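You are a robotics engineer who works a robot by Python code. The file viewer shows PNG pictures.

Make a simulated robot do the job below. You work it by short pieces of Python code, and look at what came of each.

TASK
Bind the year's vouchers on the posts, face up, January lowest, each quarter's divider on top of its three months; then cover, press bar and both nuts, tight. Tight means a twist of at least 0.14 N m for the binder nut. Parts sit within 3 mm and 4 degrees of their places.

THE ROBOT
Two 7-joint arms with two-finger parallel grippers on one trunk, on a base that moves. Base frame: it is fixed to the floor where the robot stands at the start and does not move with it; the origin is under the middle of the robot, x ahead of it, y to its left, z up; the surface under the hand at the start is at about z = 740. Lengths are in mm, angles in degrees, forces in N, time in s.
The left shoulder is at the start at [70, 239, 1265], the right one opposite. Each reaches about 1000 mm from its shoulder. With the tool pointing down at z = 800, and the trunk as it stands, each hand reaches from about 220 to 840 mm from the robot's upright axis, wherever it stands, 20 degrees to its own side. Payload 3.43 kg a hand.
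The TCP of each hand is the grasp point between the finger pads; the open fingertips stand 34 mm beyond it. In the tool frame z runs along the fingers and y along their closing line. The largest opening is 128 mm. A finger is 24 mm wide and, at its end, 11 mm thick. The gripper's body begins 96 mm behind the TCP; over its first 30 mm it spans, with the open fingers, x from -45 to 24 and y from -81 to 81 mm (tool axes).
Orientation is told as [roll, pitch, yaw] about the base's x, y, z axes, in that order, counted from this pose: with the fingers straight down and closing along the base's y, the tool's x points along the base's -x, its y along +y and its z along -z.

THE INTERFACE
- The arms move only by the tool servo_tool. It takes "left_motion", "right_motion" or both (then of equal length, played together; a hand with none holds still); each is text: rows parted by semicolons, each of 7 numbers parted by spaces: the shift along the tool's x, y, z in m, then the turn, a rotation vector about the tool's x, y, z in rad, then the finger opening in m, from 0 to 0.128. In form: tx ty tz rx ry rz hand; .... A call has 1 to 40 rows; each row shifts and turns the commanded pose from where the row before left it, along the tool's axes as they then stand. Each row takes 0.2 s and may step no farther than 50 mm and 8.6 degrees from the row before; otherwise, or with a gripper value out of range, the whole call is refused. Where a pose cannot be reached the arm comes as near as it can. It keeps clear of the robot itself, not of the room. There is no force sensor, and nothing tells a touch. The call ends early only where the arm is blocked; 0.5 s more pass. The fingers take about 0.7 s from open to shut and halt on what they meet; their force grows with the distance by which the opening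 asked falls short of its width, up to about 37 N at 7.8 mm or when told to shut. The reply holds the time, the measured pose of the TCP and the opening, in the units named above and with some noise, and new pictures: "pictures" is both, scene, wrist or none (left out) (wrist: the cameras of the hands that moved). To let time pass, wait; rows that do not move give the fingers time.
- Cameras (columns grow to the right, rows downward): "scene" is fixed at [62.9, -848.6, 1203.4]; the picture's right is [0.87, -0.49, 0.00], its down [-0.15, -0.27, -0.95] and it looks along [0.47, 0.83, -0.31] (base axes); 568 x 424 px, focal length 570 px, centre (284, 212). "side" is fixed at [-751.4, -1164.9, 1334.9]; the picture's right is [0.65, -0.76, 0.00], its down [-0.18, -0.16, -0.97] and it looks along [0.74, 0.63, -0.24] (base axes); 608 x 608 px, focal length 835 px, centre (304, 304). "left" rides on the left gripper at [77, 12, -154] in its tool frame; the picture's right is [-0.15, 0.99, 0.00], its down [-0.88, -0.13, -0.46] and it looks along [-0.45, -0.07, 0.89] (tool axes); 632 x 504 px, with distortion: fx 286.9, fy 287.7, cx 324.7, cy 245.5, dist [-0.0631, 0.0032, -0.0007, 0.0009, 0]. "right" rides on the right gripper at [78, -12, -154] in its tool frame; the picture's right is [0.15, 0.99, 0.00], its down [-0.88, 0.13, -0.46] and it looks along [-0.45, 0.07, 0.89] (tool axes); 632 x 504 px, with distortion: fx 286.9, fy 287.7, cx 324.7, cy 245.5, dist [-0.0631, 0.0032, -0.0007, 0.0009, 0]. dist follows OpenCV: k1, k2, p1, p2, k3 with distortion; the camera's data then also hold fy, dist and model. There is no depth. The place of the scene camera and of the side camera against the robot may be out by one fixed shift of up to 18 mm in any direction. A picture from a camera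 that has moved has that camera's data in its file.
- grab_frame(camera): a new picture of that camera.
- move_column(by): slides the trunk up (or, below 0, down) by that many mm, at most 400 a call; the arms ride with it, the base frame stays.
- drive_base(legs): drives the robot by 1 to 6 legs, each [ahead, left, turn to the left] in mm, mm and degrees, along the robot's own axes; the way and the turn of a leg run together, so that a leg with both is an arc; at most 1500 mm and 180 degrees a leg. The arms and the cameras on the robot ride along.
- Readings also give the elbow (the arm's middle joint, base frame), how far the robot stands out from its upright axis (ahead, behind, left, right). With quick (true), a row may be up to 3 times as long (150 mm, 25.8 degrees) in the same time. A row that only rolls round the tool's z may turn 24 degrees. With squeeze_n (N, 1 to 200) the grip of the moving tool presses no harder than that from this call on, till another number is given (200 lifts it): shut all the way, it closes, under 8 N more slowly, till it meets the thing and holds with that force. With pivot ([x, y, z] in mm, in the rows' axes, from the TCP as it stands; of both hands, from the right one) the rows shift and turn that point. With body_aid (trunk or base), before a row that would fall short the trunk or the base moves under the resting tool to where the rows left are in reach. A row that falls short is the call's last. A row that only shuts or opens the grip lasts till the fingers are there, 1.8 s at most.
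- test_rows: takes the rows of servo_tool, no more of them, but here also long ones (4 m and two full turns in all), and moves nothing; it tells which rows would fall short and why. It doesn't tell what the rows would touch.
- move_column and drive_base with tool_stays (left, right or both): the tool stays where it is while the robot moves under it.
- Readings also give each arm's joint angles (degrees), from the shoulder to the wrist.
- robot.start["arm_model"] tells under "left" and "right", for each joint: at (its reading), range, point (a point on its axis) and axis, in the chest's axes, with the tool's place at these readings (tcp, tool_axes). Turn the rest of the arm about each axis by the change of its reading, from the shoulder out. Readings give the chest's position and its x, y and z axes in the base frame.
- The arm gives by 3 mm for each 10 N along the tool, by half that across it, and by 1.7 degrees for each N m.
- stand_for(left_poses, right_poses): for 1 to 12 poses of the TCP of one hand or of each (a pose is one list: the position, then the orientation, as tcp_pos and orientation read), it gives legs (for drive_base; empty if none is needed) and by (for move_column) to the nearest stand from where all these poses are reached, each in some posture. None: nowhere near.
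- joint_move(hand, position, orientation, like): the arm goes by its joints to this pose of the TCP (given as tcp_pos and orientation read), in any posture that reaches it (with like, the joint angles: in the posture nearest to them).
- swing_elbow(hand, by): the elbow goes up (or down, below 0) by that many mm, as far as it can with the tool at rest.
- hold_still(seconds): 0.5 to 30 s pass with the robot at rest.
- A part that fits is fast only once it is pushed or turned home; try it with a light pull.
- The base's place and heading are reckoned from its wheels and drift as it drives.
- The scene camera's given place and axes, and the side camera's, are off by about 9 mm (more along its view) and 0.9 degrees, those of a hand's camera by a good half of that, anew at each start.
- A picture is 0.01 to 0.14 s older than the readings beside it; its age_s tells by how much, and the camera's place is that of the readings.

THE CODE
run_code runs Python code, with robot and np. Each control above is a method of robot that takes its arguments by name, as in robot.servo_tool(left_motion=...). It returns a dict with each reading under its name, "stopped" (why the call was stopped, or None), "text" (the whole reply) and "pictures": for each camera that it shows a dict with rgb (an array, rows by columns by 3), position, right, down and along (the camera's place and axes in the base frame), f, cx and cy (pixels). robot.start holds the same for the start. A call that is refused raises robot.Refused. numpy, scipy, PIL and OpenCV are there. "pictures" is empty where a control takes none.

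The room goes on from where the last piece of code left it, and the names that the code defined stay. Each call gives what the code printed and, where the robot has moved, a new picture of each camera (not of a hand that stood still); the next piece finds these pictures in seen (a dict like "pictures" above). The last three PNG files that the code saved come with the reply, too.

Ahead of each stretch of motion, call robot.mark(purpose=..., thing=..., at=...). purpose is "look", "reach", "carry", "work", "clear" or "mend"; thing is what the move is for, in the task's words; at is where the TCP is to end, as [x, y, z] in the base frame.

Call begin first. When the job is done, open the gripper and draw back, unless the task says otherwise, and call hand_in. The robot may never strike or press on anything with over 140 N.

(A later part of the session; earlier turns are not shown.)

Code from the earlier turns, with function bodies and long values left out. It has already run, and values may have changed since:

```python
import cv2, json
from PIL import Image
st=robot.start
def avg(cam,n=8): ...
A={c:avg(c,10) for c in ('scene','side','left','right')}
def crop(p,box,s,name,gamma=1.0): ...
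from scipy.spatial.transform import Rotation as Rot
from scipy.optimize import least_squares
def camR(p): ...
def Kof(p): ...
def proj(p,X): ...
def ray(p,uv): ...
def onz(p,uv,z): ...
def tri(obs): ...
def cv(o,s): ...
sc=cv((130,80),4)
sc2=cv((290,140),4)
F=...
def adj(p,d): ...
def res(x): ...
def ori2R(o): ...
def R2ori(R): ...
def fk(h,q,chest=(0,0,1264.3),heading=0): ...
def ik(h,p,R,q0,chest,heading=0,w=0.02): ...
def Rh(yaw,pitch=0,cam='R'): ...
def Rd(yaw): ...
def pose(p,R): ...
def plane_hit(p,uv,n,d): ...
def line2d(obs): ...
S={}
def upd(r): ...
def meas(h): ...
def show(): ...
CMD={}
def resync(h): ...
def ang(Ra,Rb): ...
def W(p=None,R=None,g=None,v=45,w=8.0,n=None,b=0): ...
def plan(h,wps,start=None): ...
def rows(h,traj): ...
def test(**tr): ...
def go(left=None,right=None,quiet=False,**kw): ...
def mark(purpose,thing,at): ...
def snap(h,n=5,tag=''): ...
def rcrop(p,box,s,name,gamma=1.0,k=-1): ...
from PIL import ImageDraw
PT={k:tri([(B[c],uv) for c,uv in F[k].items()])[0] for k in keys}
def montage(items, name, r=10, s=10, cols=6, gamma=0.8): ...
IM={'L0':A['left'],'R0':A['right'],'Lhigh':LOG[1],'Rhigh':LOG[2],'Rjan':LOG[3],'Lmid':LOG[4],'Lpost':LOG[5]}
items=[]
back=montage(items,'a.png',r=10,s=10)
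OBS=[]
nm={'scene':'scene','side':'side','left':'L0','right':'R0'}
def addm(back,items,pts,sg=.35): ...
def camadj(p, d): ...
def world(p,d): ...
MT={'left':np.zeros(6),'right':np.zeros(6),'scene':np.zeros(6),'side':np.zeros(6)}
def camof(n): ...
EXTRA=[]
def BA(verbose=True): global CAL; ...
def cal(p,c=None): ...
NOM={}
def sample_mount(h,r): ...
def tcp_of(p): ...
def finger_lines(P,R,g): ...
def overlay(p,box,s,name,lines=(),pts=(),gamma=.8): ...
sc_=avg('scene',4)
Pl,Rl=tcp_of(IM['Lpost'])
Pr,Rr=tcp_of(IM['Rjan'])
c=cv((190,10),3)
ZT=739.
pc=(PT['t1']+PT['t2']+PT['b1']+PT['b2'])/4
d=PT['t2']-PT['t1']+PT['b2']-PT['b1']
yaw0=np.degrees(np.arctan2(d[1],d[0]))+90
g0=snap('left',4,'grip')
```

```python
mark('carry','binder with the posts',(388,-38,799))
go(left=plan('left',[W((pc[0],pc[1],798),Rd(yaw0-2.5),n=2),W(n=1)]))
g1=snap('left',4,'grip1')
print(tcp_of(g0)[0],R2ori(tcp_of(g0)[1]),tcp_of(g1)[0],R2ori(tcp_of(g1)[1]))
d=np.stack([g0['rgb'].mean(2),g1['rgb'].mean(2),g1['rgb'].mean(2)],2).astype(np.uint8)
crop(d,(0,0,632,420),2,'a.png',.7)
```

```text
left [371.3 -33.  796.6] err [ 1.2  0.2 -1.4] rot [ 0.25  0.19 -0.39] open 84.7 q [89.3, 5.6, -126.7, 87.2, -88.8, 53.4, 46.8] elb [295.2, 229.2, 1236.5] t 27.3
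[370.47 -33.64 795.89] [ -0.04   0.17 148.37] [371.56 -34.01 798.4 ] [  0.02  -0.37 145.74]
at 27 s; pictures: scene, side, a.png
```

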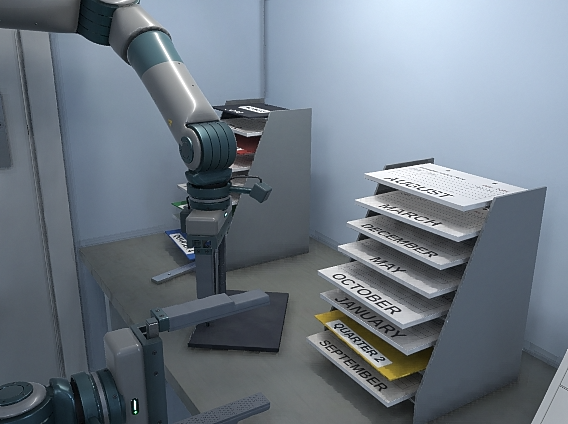

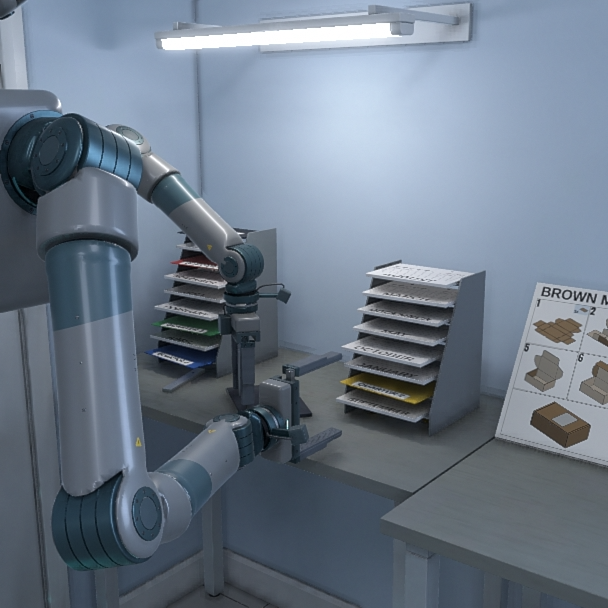

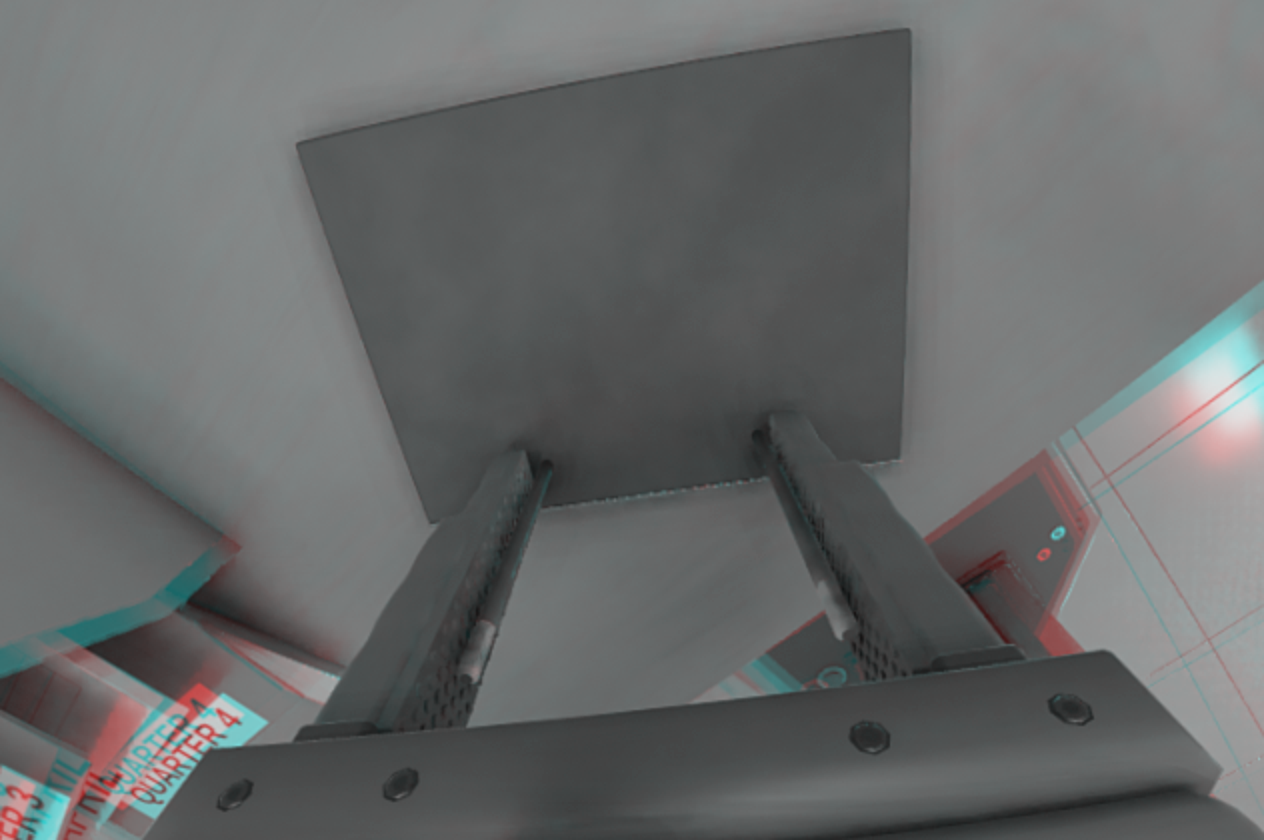

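```python
BIN0=(pc.copy(),yaw0)
tl=plan('left',[W((372,-34,803),Rd(yaw0-10),n=1),W((386,-38,803),Rd(8),w=8.4),W((386,-38,799),Rd(2.5),n=1),W((386,-38,794.8),n=2),W(n=1)])
test(left=tl)
mark('carry','binder with the posts',(386,-38,795))
go(left=tl)
g2=snap('left',4,'set')
mark('clear','binder with the posts',(440,-44,945))
go(left=plan('left',[W(g=104,n=1),W(g=108,n=1),W((386,-38,895),g=120,v=40,b=1),W((440,-44,940),Rd(2.5),g=128,v=40),W(n=1)]))
```

```text
left 21 every row is in reach
left [386.6 -37.1 795.2] err [0.6 0.9 0.4] rot [-0.02  0.4  -0.  ] open 84.7 q [87.0, 5.8, -123.6, 83.2, -88.8, 56.0, -99.8] elb [294.9, 227.6, 1217.8] t 32.4
left [439.8 -44.8 939.8] err [-0.2 -0.8 -0.2] rot [-0.01  0.2  -0.1 ] open 127.6 q [98.1, 7.0, -116.1, 80.3, -76.8, 66.9, -109.1] elb [293.7, 239.2, 1306.6] t 34.5
at 35 s; pictures: scene, left, side
```

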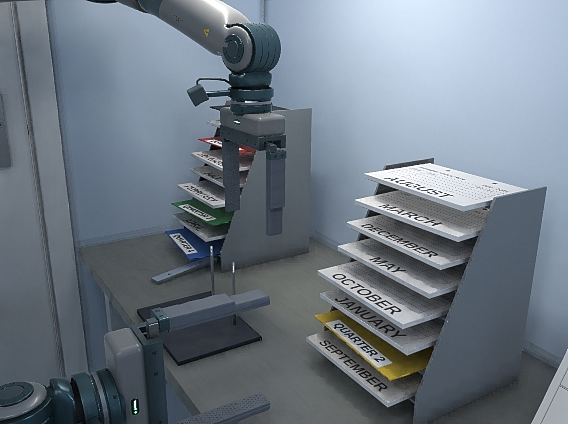

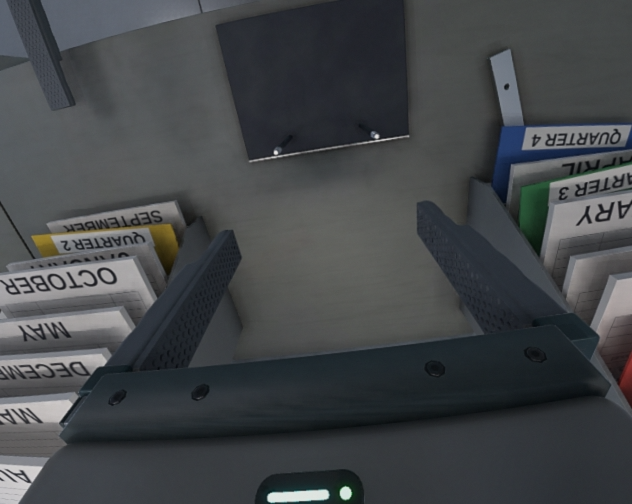

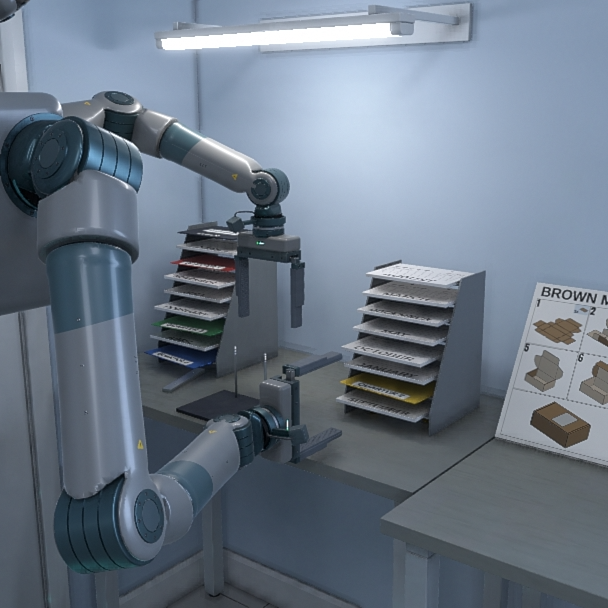

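```python
show()
IM['Lobs']=snap('left',8,'obs'); sc1=avg('scene',8)
scR=dict(aug=[(298,134),(695,268)],mar=[(260,238),(672,388)],dec=[(227,328),(602,502)],may=[(191,424),(556,616)],oct=[(111,523),(452,740)],jan=[(120,614),(472,845)],q2=[(98,703),(403,958)],sep=[(66,792),(392,1052)])
scL=dict(cov=[(320,108),None],jun=[(309,165),(470,216)],q1=[(274,237),(450,296)],nov=[(243,291),(385,360)],jul=[(243,355),(393,428)],feb=[(190,418),(333,503)],q3=[(166,494),(340,584)],apr=[(172,539),(305,637)],q4=[(140,607),(238,714)])
LEV={}
for D,f_ in((scR,sc2),(scL,sc)):
    for i,k in enumerate(list(D)[::-1]):
        LEV[k]=i; z=775.5+33.05*i+(1.6 if k[0]=='q' else 2 if k=='cov' else 6)
        for side,xy in zip('LR',D[k]):
            if xy and k+side not in PT:
                PT[k+side]=onz(CAL['scene'],f_(*xy),z)[0]; OBS.append(('scene',k+side,f_(*xy),.6))
        print(k,PT[k+'L'],PT[k+'R'],np.linalg.norm(PT[k+'L']-PT[k+'R']))
c=cv((190,50),5)
for k,xy in dict(marR=(176,72),decR=(298,113),mayR=(430,132),octR=(565,186),janR=(727,175),q2R=(913,245),decL=(272,826),mayL=(381,860),octL=(485,943),janL=(614,937),q2L=(753,993)).items(): OBS.append(('Rjan',k,c(*xy),.5))
items=[]
for im,ks in [('Lmid',[k+s for k in('mar','dec','may','oct','q2') for s in 'LR']+['janL']+[k+s for k in('jun','q1','nov','jul','feb','q3','apr') for s in 'LR']+['q4R']),('Lobs',['q4R','aprR','q3R','febR','julR','novR','sepL','sepR','q2L','q2R','janL','janR','octL','mayL','decL','barH'])]:
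    for k in ks: items.append((IM[im],proj(cal(IM[im]),PT[k])[0],im+' '+k))
back=montage(items,'a.png',r=9,s=10,cols=7)
```

```text
left [439.8, -44.8, 939.8] [0.0, 0.2, 2.4] open 127.6 q [98.1, 7.0, -116.1, 80.3, -76.8, 66.9, -109.1] elb [293.7, 239.2, 1306.6]
right [289.8, -310.6, 845.4] [-90.1, -0.1, 91.9] open 128.0 q [-23.5, 26.0, -14.8, 118.7, -78.0, -22.7, 4.9] elb [-259.2, -447.2, 887.0]
t 34.5 chest [-198.9, -29.0, 1257.1] stopped None
sep [ 438.65 -216.78  781.06] [ 445.26 -391.83  782.44] 175.1895545368999
q2 [ 455.29 -211.64  810.15] [ 451.3  -386.79  810.15] 175.20268164628396
jan [ 459.21 -218.43  847.6 ] [ 467.73 -394.3   847.6 ] 176.07894688953292
oct [ 458.15 -212.73  880.65] [ 462.24 -388.4   880.65] 175.7176477498165
may [ 487.91 -216.76  913.7 ] [ 495.18 -391.75  913.7 ] 175.14248063426842
dec [ 502.27 -215.99  946.75] [ 508.76 -392.02  946.75] 176.15438457958635
mar [ 510.85 -221.21  979.8 ] [ 527.33 -396.37  979.8 ] 175.9369101232657
aug [ 529.49 -216.04 1012.98] [ 537.16 -390.86 1013.42] 174.98691728870807
q4 [405.84 322.35 775.6 ] [398.01 146.71 777.92] 175.82937737220388
apr [423.03 312.5  814.55] [430.35 139.32 814.55] 173.33205603736076
q3 [418.43 303.94 843.2 ] [444.28 126.84 843.2 ] 178.98542814069066
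feb [437.14 313.18 880.65] [446.14 136.65 880.65] 176.75840090966986
jul [465.95 305.64 913.7 ] [477.64 135.55 913.7 ] 170.48819867776612
nov [470.31 313.   946.75] [475.48 137.9  946.75] 175.1759827870603
q1 [486.98 307.34 975.4 ] [507.2  132.12 975.4 ] 176.3812299735355
jun [ 506.75  303.27 1012.85] [ 517.63  130.73 1012.85] 172.89122275201197
cov [ 522.03  322.79 1039.64] [ 529.65  147.88 1040.29] 175.08127894596493
at 35 s; pictures: a.png
```

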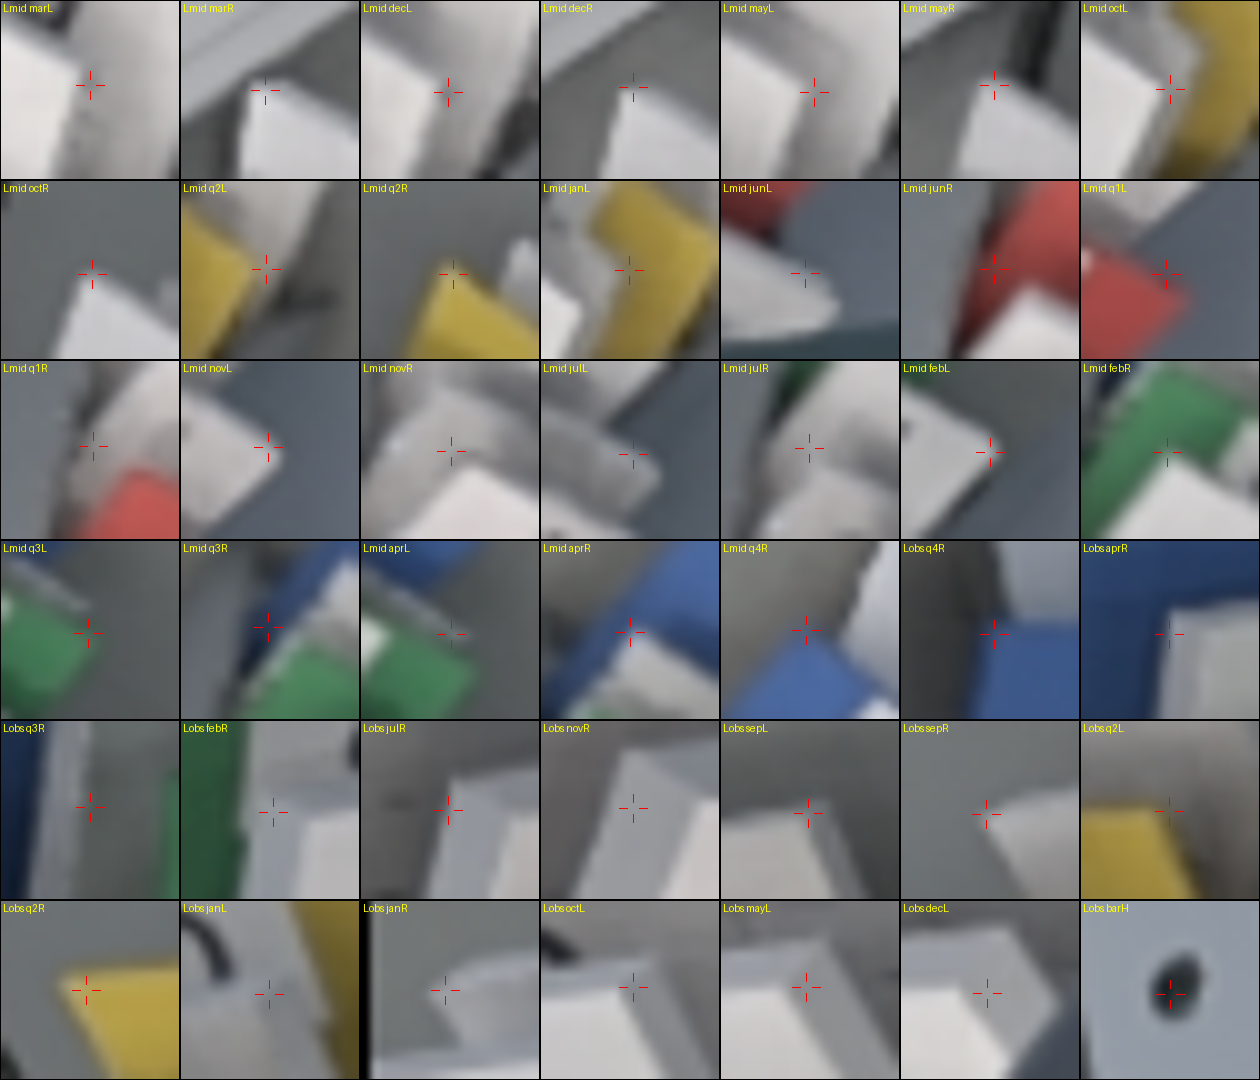

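```python
addm(back,items,[(79,68),(252,86),(437,88),(623,90),(803,88),(984,80),(1161,84),(88,268),(254,264),(450,259),(617,266),(840,305),(1030,288),(1191,300),(135,467),(287,455),(470,466),(662,474),(828,468),(1006,453),(1170,455),(98,652),(305,640),(470,636),(637,636),(806,631),(984,621),(1200,633),(168,775),(305,820),(510,817),(700,802),(808,815),(984,817),(1160,809),(58,977),(432,992),(620,990),(788,990),(957,990),(1175,987)],.5)
BA()
pl=cal(IM['Lobs'])
tp=[np.array([386,-38,857])+s*40*np.array([-np.sin(np.radians(2.5)),np.cos(np.radians(2.5)),0]) for s in(-1,1)]
overlay(pl,(255,110,400,170),9,'a.png',[],tp+[t-[0,0,111] for t in tp])
overlay(cal(sc1,'scene'),(195,235,250,335),10,'b.png',[],tp+[t-[0,0,111] for t in tp])
```

```text
left [-0.24 -6.06  2.3 ] [ 0.08 -0.01  0.26] sd [0.68 0.7  0.76] [0.09 0.09 0.11]
right [-0.63  4.84 -4.46] [-0.31  0.2  -0.5 ] sd [1.1  1.08 1.03] [0.13 0.12 0.14]
scene [-16.03  -9.23  12.31] [-0.23  0.02 -0.31] sd [2.29 2.45 1.73] [0.16 0.14 0.14]
side [-3.35 -7.9   5.9 ] [ 0.18 -0.29  0.13] sd [5.64 6.93 4.4 ] [0.24 0.19 0.16]
odo [-0.57  2.13] 0.08445367317308382 rms 0.6111603612581105
L0 [ 0.03 -0.13  0.11] [-0.03  0.    0.03]
Lhigh [-0.15 -0.08 -0.19] [ 0.03 -0.05 -0.07]
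Lmid [0.06 0.   0.24] [0.   0.03 0.06]
Lobs [ 0.04 -0.08  0.24] [ 0.   -0.02  0.01]
Lpost [ 0.01  0.26 -0.43] [-0.    0.04 -0.02]
R0 [-0.02  0.16 -0.19] [-0.01  0.02  0.  ]
Rhigh [0.07 0.18 0.03] [-0.06  0.02 -0.08]
Rjan [-0.07 -0.32  0.11] [ 0.06 -0.04  0.06]
aprL [422.74 317.65 812.3 ] | aprR [431.09 142.48 813.11] | augH1 [ 642.68 -258.76 1013.63] | augH2 [ 646.28 -338.66 1013.2 ] | augL [ 529.05 -216.14 1012.63] | augR [ 536.48 -391.06 1013.04] | b1 [348.71 -67.14 747.5 ] | b2 [390.9    0.81 746.99] | bar1 [324.76 162.77 745.39] | bar2 [330.41 141.66 745.52] | barH [360.23 163.04 746.85] | cA [ 304.82 -103.35  745.6 ] | cB [403.35  56.33 745.1 ] | cC [519.23 -15.44 745.33] | cD [ 421.37 -174.71  745.68] | covL [ 522.17  322.69 1039.07] | covR [ 529.59  147.65 1040.44] | decL [ 500.98 -217.57  946.68] | decR [ 508.14 -392.73  946.89] | febL [436.79 316.91 878.99] | febR [447.18 138.67 880.38] | janL [ 458.42 -220.14  847.85] | janR [ 466.72 -394.51  848.29] | julL [468.56 316.75 910.16] | julR [480.42 142.22 911.18] | junL [ 511.32  317.01 1009.77] | junR [ 519.5   139.07 1010.26] | marL [ 508.33 -223.64  980.16] | marR [ 525.61 -397.63  980.39] | mayL [ 487.46 -218.22  913.38] | mayR [ 493.67 -392.99  914.18] | novL [471.2  318.71 944.77] | novR [477.02 143.65 944.88] | octL [ 457.69 -213.79  880.4 ] | octR [ 460.98 -388.03  880.94] | q1L [490.83 318.38 972.56] | q1R [509.04 142.34 972.16] | q2L [ 454.4  -212.37  810.28] | q2R [ 448.44 -387.94  810.89] | q3L [421.38 311.4  840.23] | q3R [443.55 135.52 839.48] | q4L [406.12 322.41 775.1 ] | q4R [397.41 145.66 777.46] | sepL [ 438.39 -216.77  781.06] | sepR [ 444.8  -391.78  782.42] | t1 [349.48 -66.95 856.68] | t2 [390.81   0.52 856.64] | 
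big scene q3R [-1.84  0.28]
at 35 s; pictures: a.png, b.png
```

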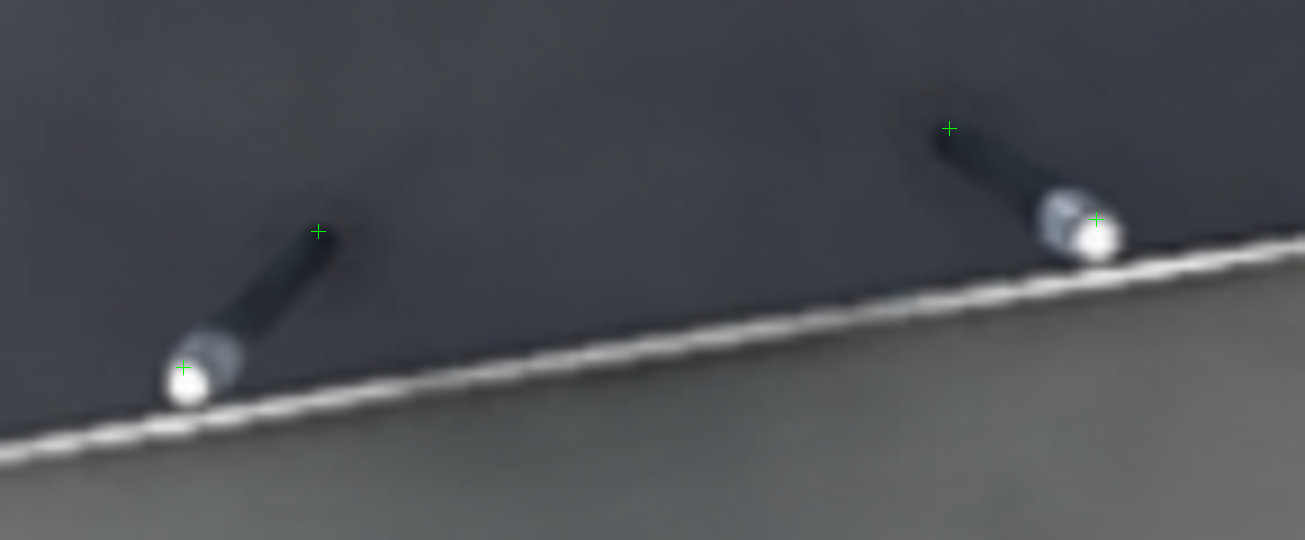

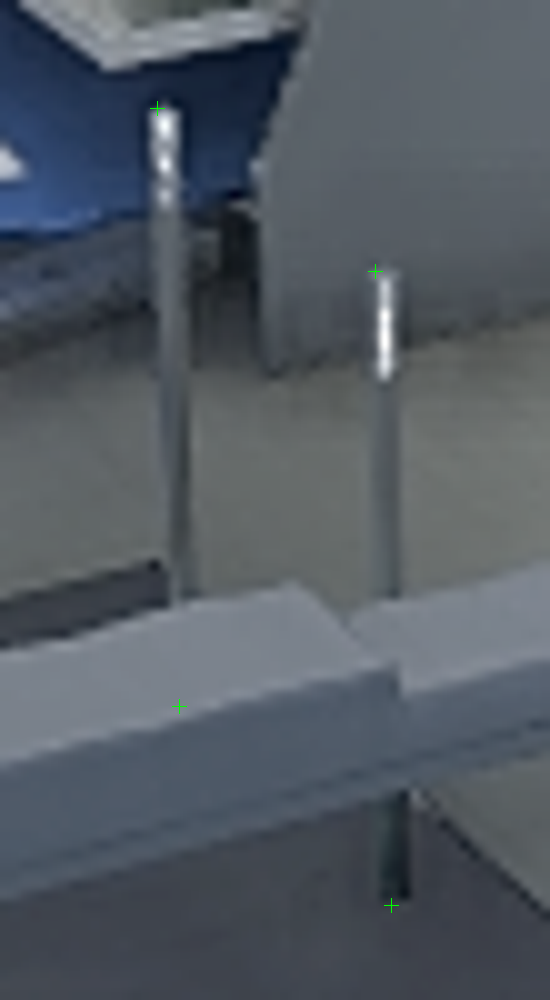

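```python
def blob(p,uv,r=5,bright=True):
    g=p['rgb'].astype(float).mean(2); x0,y0=int(round(uv[0]))-r,int(round(uv[1]))-r
    w=g[y0:y0+2*r,x0:x0+2*r]; 
    if not bright: w=-w
    th=w.max()-0.3*(w.max()-w.min()); m=np.clip(w-th,0,None); yy,xx=np.mgrid[0:2*r,0:2*r]
    return np.array([(m*xx).sum()/m.sum()+x0+.5,(m*yy).sum()/m.sum()+y0+.5])
pl=cal(IM['Lobs']); ZTIP=857.
tipuv=[blob(pl,proj(pl,t)[0]+[0,2]) for t in tp]; TIP=onz(pl,tipuv,ZTIP); print(tipuv,TIP,np.linalg.norm(TIP[0]-TIP[1]))
def uvec(a): a=np.radians(a); return np.array([np.cos(a),np.sin(a),0.])
def thick(k): return 1.6 if k[0]=='q' else 2.4 if k=='cov' else 6.
def sheet(k):
    L,R=PT[k+'L'],PT[k+'R']; d=L-R; return (L+R)/2,np.degrees(np.arctan2(-d[0],d[1]))
def sheet_lines(E,psi,t):
    u,v=uvec(psi),uvec(psi+90); dz=np.array([0,0,t])
    return [[E+87.7*v,E-87.7*v,E-87.7*v-dz,E+87.7*v-dz,E+87.7*v]]
E,psi=sheet('jan'); print(E,psi)
Pr,Rr=tcp_of(snap('right',5,'r')); CMD['right']=(Pr,Rr)
G=E+uvec(psi)*(28-34)-[0,0,2]; pre=G-uvec(psi)*62
mark('reach','January vouchers',G)
go(right=plan('right',[W(Pr+[12,0,0],g=20,n=1),W(pre,Rh(psi),v=22),W(n=1)]))
p=snap('right',6,'pre'); P_,R_=tcp_of(p); print(P_,R2ori(R_))
overlay(cal(p),(190,20,450,300),4,'a.png',sum([sheet_lines(*sheet(k),thick(k)) for k in('jan','oct','q2','sep')],[])+finger_lines(P_,R_,S['right_opening']))
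```

```text
[array([275.61, 153.6 ]), array([377.19, 137.48])] [[389.89 -78.15 857.  ]
 [386.52   2.13 857.  ]] 80.35282524241642
[ 462.57 -307.32  848.07] 2.7270412396098265
right [ 393.5 -310.9  846.7] err [-1.1 -0.3  0.6] rot [ 0.1  -0.09  0.27] open 19.8 q [-8.5, 26.0, -18.0, 107.9, -67.6, -20.7, -1.1] elb [-155.0, -447.5, 874.5] t 36.4
[ 393.06 -310.28  845.4 ] [-90.    -0.06  92.83]
at 36 s; pictures: scene, right, side, a.png
```

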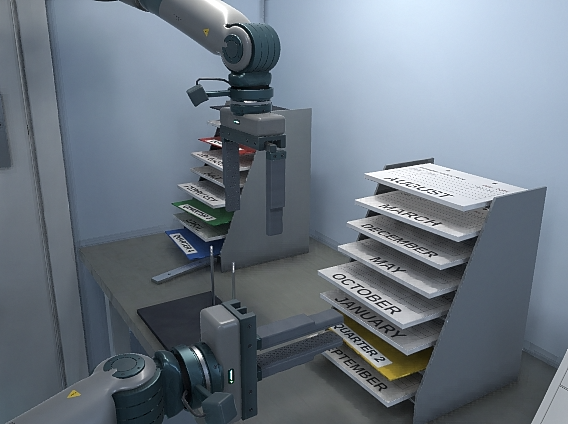

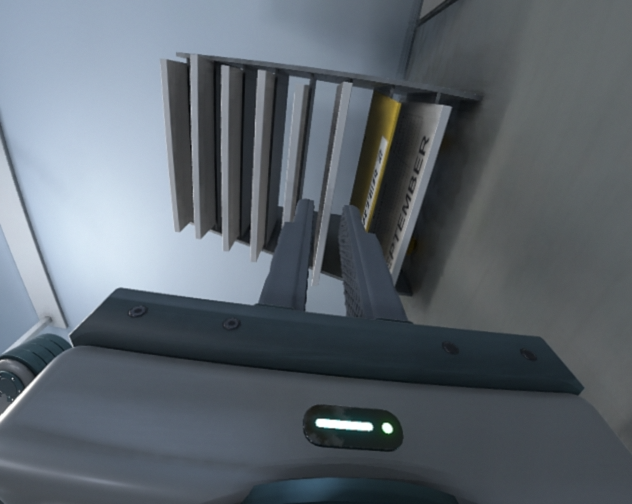

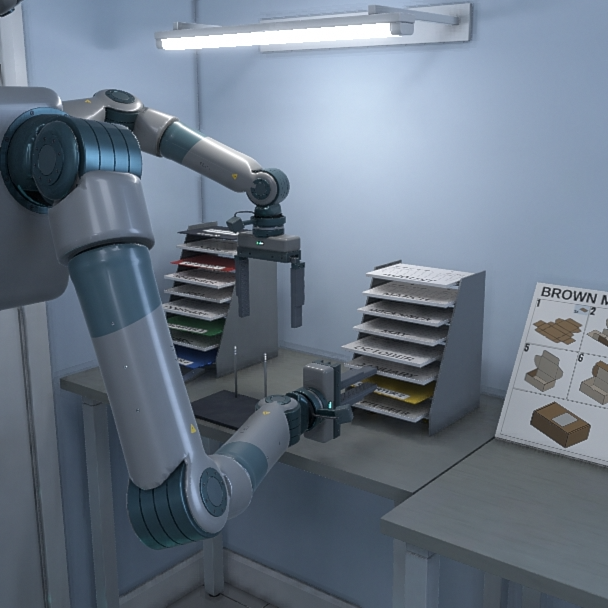

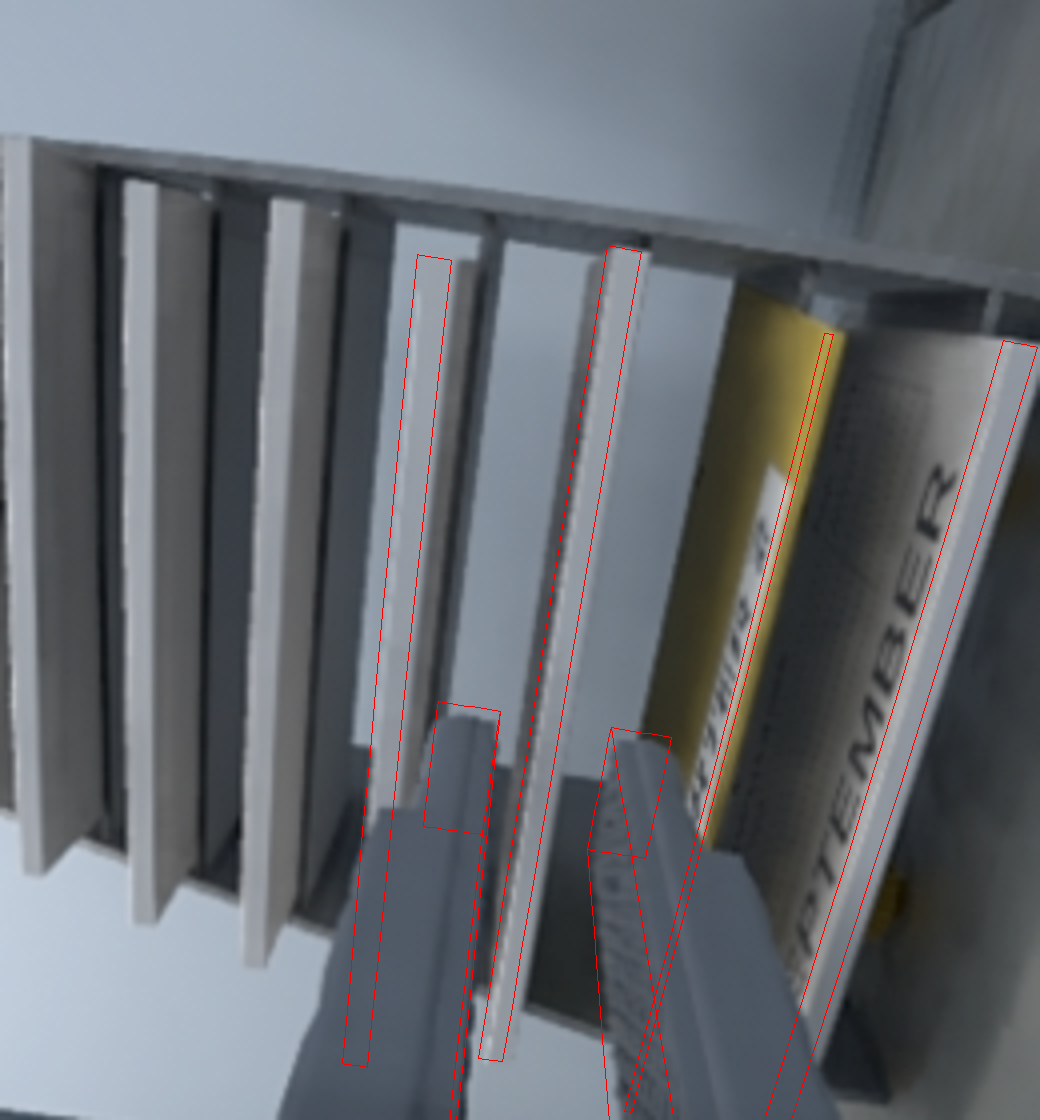

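```python
CMD['right']=(P_,R_)
G[2]=845.3
go(right=plan('right',[W(G,Rh(psi),v=21),W(n=1),W(g=0,n=1)]))
PC=TIP.mean(0); PSI=np.degrees(np.arctan2(-(TIP[1]-TIP[0])[0],(TIP[1]-TIP[0])[1])); print(PC,PSI)
hov=PC-uvec(PSI)*(113+6+9); hov[2]=868
mark('carry','January vouchers',hov)
u=uvec(psi)
t=plan('right',[W(G+[0,0,3]-u*8,n=1),W(G+[0,0,3]-u*140,v=35,b=1),W((280,-230,868),v=45,b=1),W(hov+[0,-25,0],Rh(PSI),v=45),W(hov,n=1),W(n=1)])
go(right=t)
p=snap('left',6,'hov'); crop(p,(190,0,460,200),4.6,'a.png')
```

```text
right [ 457.2 -307.   846.3] err [0.6 0.6 1. ] rot [ 0.2   0.11 -0.33] open 5.7 q [0.7, 24.9, -20.7, 100.0, -63.6, -20.6, -3.1] elb [-94.3, -437.2, 868.8] t 38.3
[388.21 -38.01 857.  ] 2.406790264128161
right [262.2 -43.3 868.8] err [1.9 0.1 0.8] rot [ 0.1   0.1  -0.01] open 5.4 q [-19.1, 0.8, -38.3, 114.6, -88.2, -33.8, -15.5] elb [-249.6, -253.5, 853.7] t 42.3
at 42 s; pictures: scene, right, side, a.png
```

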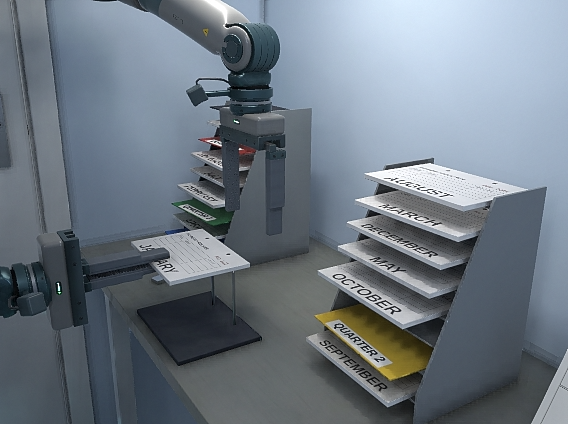

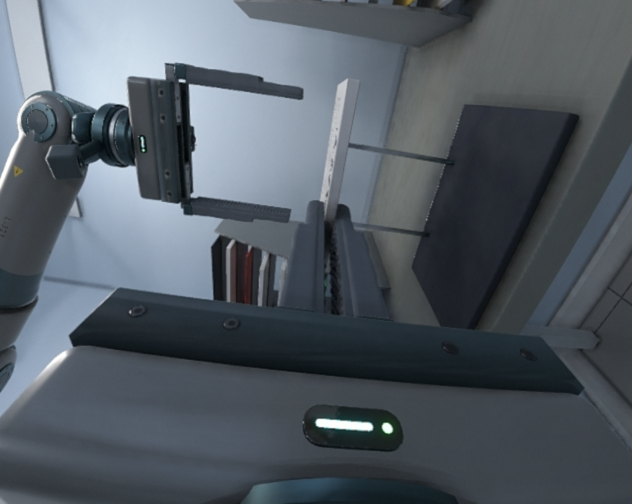

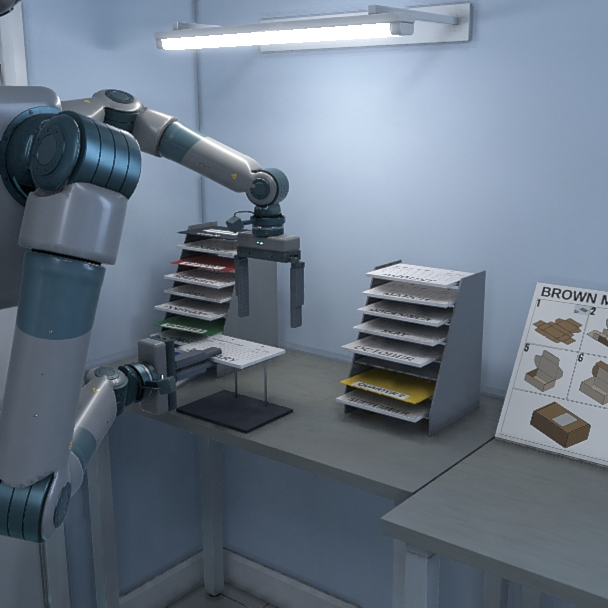

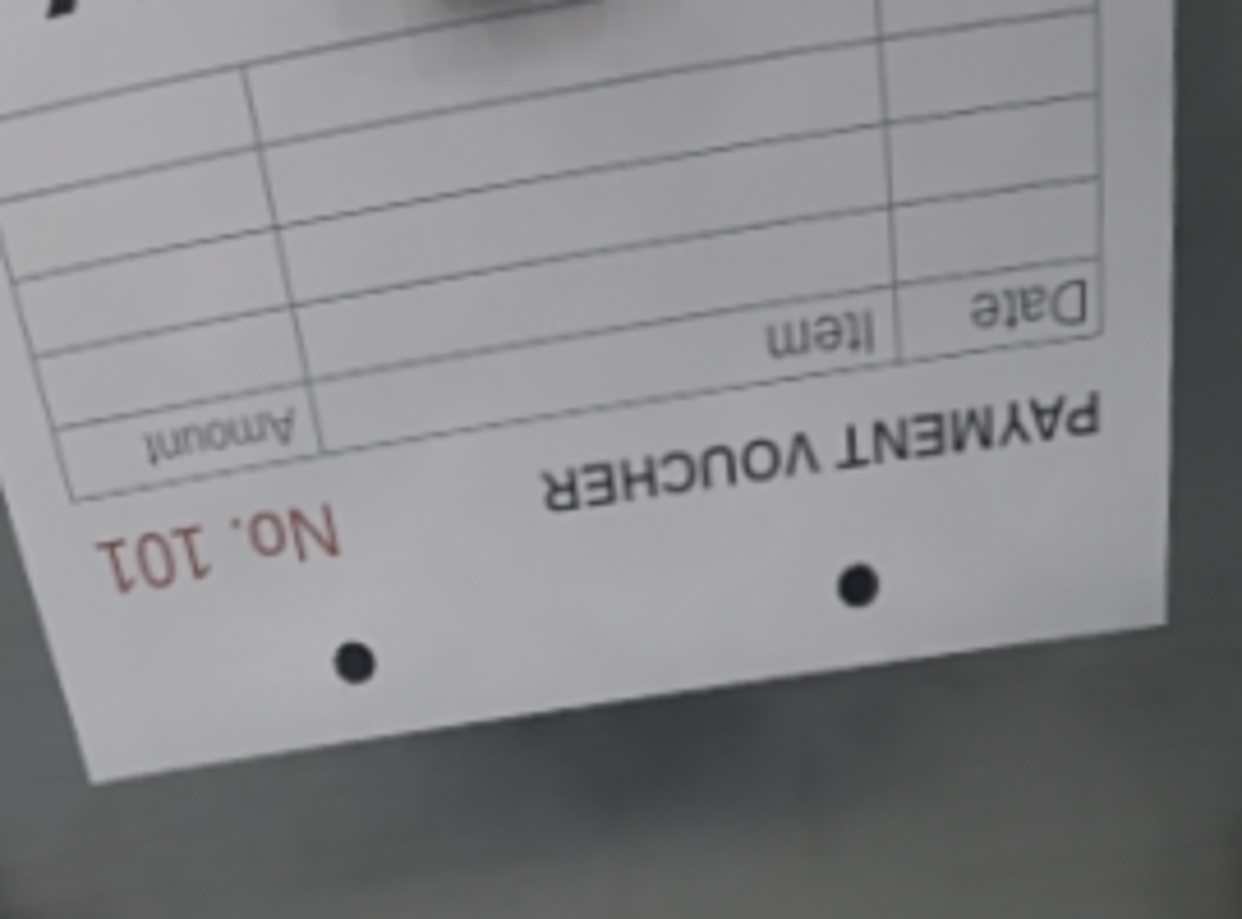

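```python
def darkblob(p,uv,r=14,chan=None):
    g=p['rgb'].astype(float).mean(2) if chan is None else p['rgb'].astype(float)@np.array(chan)
    x0,y0=int(round(uv[0]))-r,int(round(uv[1]))-r; w=g[y0:y0+2*r,x0:x0+2*r]
    # matched filter: dark disc in a lighter ring
    yy,xx=np.mgrid[-8:9,-8:9]; rr_=np.hypot(xx,yy); k=(rr_<=3.6)*-1./(rr_<=3.6).sum()+((rr_>=5.5)&(rr_<=7.5))*1./((rr_>=5.5)&(rr_<=7.5)).sum()
    resp=cv2.filter2D(g,-1,k)[y0:y0+2*r,x0:x0+2*r]; j,i=np.unravel_index(resp.argmax(),resp.shape)
    cx,cy=x0+i,y0+j; w=g[cy-8:cy+9,cx-8:cx+9]; ring=(rr_>=6)&(rr_<=8)
    Am=np.c_[xx[ring],yy[ring],np.ones(ring.sum())]; co=np.linalg.lstsq(Am,w[ring],rcond=None)[0]; bg=co[0]*xx+co[1]*yy+co[2]
    lo=np.median(w[rr_<=2.5]); m=np.clip((bg-w)/(bg-lo),0,1); m=np.clip((m-.15)/.7,0,1)*(rr_<=6.8)
    return np.array([(m*xx).sum()/m.sum()+cx+.5,(m*yy).sum()/m.sum()+cy+.5]),2*np.sqrt(m.sum()/np.pi),resp.max()
def holes(p,guess,r=12,**kw):
    q=cal(p); out=[darkblob(q,proj(q,g)[0],r,**kw) for g in guess]; uv=[o[0] for o in out]
    v=ray(q,uv); o=np.array(q['position']); d=v/-v[:,2:3]; h=80./np.linalg.norm(d[0]-d[1])
    return uv,o[2]-h,[round(o_[1],1) for o_ in out],[round(o_[2]) for o_ in out]
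print(p['position']-IM['Lobs']['position'],np.degrees(Rot.from_matrix(camR(p)@camR(IM['Lobs']).T).as_rotvec()))
uv,zh,dia,cs=holes(p,TIP+[-9,0,14]); print(uv,zh,dia,cs, onz(cal(p),uv,zh))
q=cal(p); c=cv((190,0),4.6); print(onz(q,[c(91,783),c(1167,623)],zh))
d=np.stack([IM['Lobs']['rgb'].mean(2),p['rgb'].mean(2)*1.3,p['rgb'].mean(2)*1.3],2).clip(0,255).astype(np.uint8); crop(d,(0,0,632,420),2,'a.png')
pr=snap('right',6,'hov'); P_,R_=tcp_of(pr); print(P_,R2ori(R_)); 
overlay(cal(pr),(290,60,470,260),5,'b.png',[],list(TIP))
```

```text
[ 1.   1.1 -0.4] [-0.16 -0.2   0.04]
[array([267.15, 144.23]), array([376.56, 127.49])] 871.523587110303 [np.float64(8.8), np.float64(8.9)] [132, 132] [[382.33 -79.96 871.52]
 [379.53  -0.01 871.52]]
[[ 395.77 -127.56  871.52]
 [ 389.63   48.65  871.52]]
[261.86 -43.07 869.32] [-89.83  -0.13  92.33]
at 42 s; pictures: a.png, b.png
```

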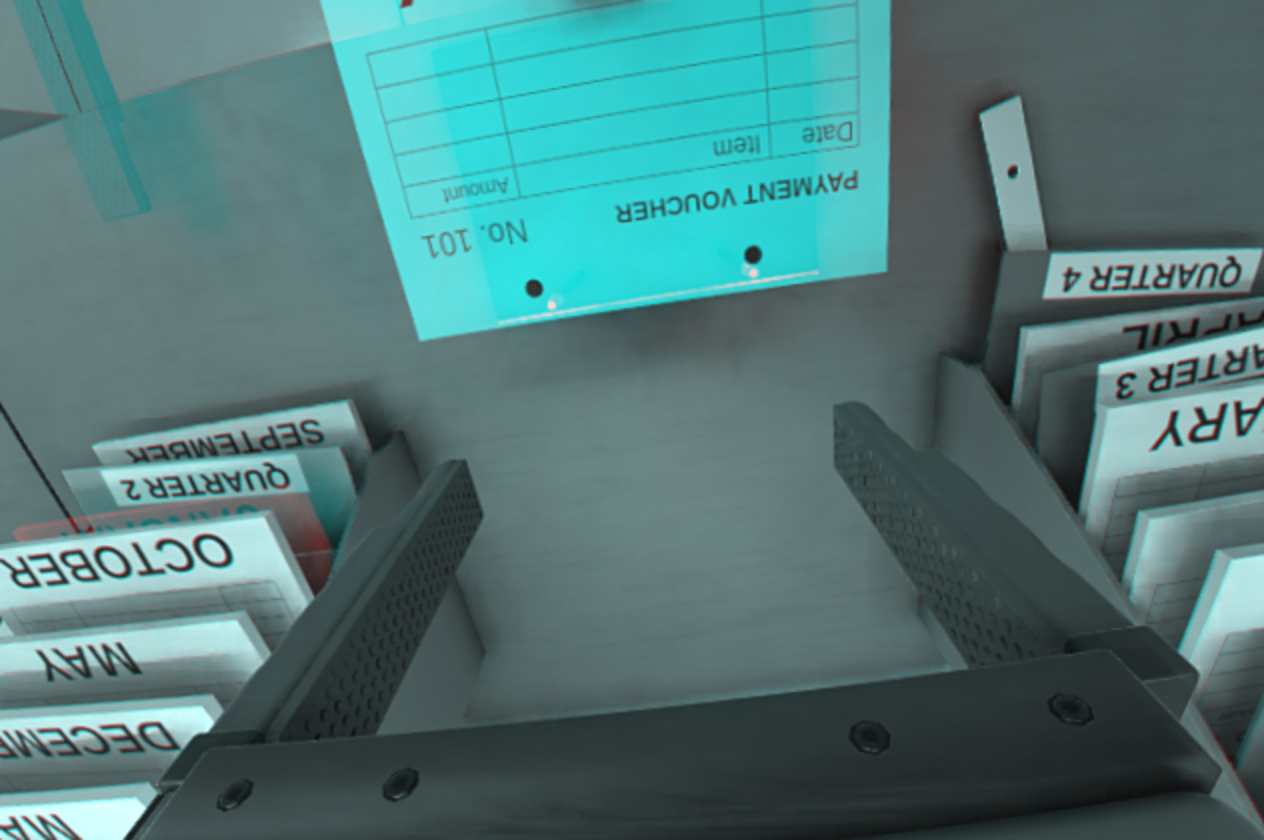

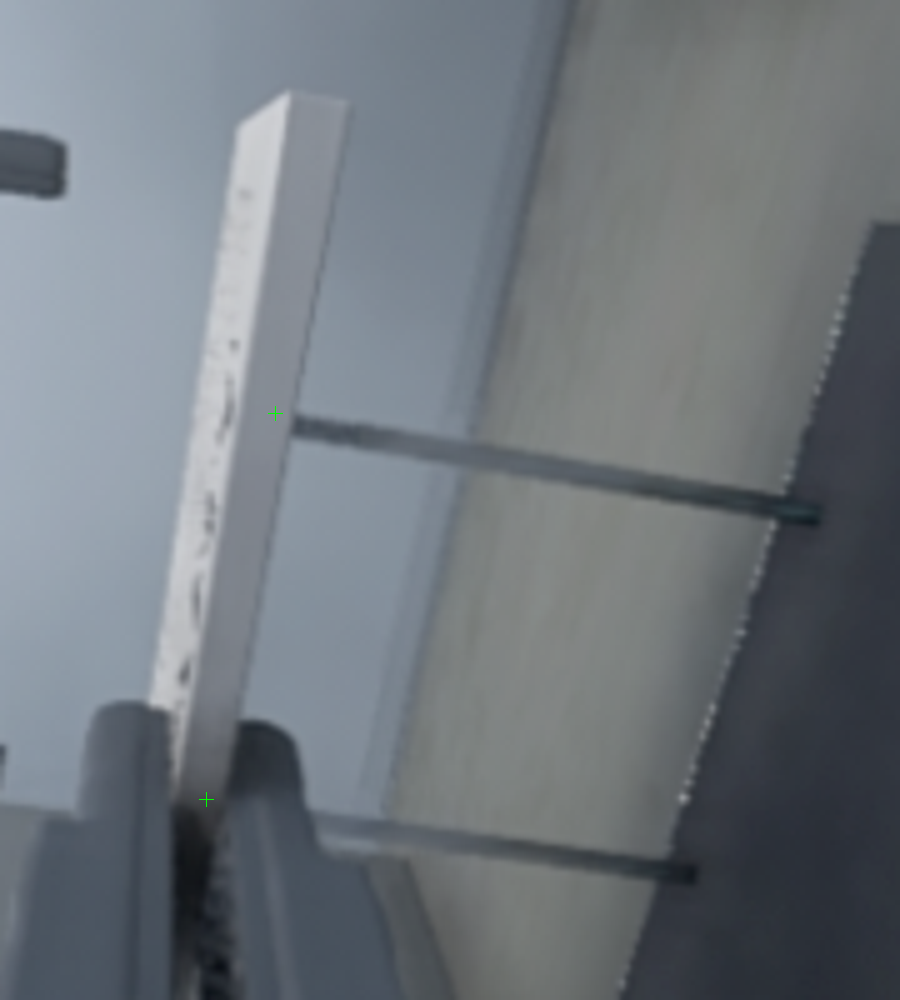

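```python
LEFTIN=['aug','mar','dec','may','oct','q2','sep','cov','jun','q1','nov','jul','feb','q3','apr','q4']
def cast(q,uv):
    v=ray(q,uv); o=np.array(q['position']); best=(739.5-o[2])/v[:,2]
    for k in LEFTIN:
        E,psi=sheet(k); t=(E[2]-o[2])/v[:,2]; X=o+v*t[:,None]-E; a=X@uvec(psi); b=X@uvec(psi+90)
        ok=(t>0)&(a>-3)&(a<128)&(abs(b)<91)&(t<best); best=np.where(ok,t,best)
    return o+v*best[:,None]
def gray(p):
    g=p['rgb'].astype(np.float32).mean(2); l=np.log(g+8); h=l-cv2.GaussianBlur(l,(0,0),6)
    return np.clip(128+160*h,0,255).astype(np.uint8)
MASK=np.zeros((504,632),np.uint8); MASK[8:330,8:624]=255
cv2.fillPoly(MASK,[np.array([(235,218),(255,260),(190,375),(70,375),(180,250)]),np.array([(410,190),(480,215),(600,320),(600,340),(480,345),(405,240)]),np.array([(0,0),(475,0),(470,160),(195,190),(130,120),(0,120)])],0)
def register(ref,p,verbose=False):
    """ref: calibrated picture; returns p with its pose found from the fixed surroundings"""
    a,b=gray(ref),gray(p); f=cv2.goodFeaturesToTrack(a,300,0.03,6,mask=MASK,blockSize=5)
    g,ok,err=cv2.calcOpticalFlowPyrLK(a,b,f,None,winSize=(13,13),maxLevel=1,criteria=(3,40,.001))
    f=f.reshape(-1,2); g=g.reshape(-1,2); ok=(ok.ravel()>0)&(err.ravel()<9)&(np.linalg.norm(g-f,axis=1)<8)
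    f=f[ok]+.5; g=g[ok]+.5; X=cast(ref,f)
    s=least_squares(lambda d:np.r_[((proj(camadj(ref,d),X)-g)/.15).ravel(),d[:3]/1.5,d[3:]/.004],np.zeros(6),loss='cauchy',x_scale=[1,1,1,.003,.003,.003])
    q=camadj(ref,s.x); q['rgb']=p['rgb']
    if verbose: print('reg',len(f),s.x[:3],np.degrees(s.x[3:]),'med',np.median(abs(s.fun[:-6]))*.15)
    return q
def holes(q,guess,r=12,**kw):
    out=[darkblob(q,proj(q,g)[0],r,**kw) for g in guess]; uv=[o[0] for o in out]
    v=ray(q,uv); o=np.array(q['position']); d=v/-v[:,2:3]; zh=o[2]-SPACE/np.linalg.norm(d[0]-d[1])
    return onz(q,uv,zh),[round(float(o_[1]),1) for o_ in out],[round(o_[2]) for o_ in out]
SPACE=80.
REF=cal(IM['Lobs'])
v=ray(REF,tipuv); d=v/-v[:,2:3]; print('tip z by spacing',REF['position'][2]-80/np.linalg.norm(d[0]-d[1]))
q=register(REF,p,True); H,dia,cs=holes(q,TIP+[-9,0,14]); print(H,TIP-H)
```

```text
tip z by spacing 858.0257655301264
reg 114 [ 1.01 -0.49 -0.12] [-0.24 -0.02 -0.  ] med 0.02526090670497183
[[381.03 -79.58 871.82]
 [378.3    0.37 871.82]] [[  8.87   1.43 -14.82]
 [  8.22   1.76 -14.82]]
at 42 s; pictures: none, as the robot has not moved
```

```python
TIP=onz(REF,tipuv,857.7); ZTIP=857.7
def align(H,T,dz=0):
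    a=np.arctan2(*(T[1]-T[0])[1::-1])-np.arctan2(*(H[1]-H[0])[1::-1]); Q=Rot.from_euler('z',a).as_matrix()
    p,R=CMD['right']; hc=H.mean(0); tc=T.mean(0).copy(); tc[2]=hc[2]+dz
    return Q@(p-hc)+tc,Q@R
p1,R1=align(H,TIP,ZTIP+2+7.2-H[0,2]); print(p1-CMD['right'][0])
go(right=plan('right',[W(p1,R1,n=1),W(n=1)]))
p=snap('left',4,'al'); q=register(REF,p,True); H,dia,cs=holes(q,TIP+[0,0,9],r=6); print(H,TIP-H,dia,cs)
crop(p,(240,100,420,180),6,'a.png')
```

```text
[ 8.49  0.65 -4.92]
right [270.8 -42.9 864.2] err [ 2.  -0.2  1.1] rot [0.09 0.1  0.04] open 5.4 q [-17.6, 1.6, -38.5, 113.5, -87.0, -34.2, -15.2] elb [-239.7, -257.5, 847.2] t 43.2
reg 118 [ 0.86 -0.41  0.01] [-0.23 -0.03  0.01] med 0.024803877914649775
[[389.26 -79.07 868.75]
 [386.49   0.88 868.75]] [[  0.54   1.05 -11.05]
 [ -0.06   1.14 -11.05]] [7.0, 8.2] [93, 60]
at 43 s; pictures: scene, right, side, a.png
```

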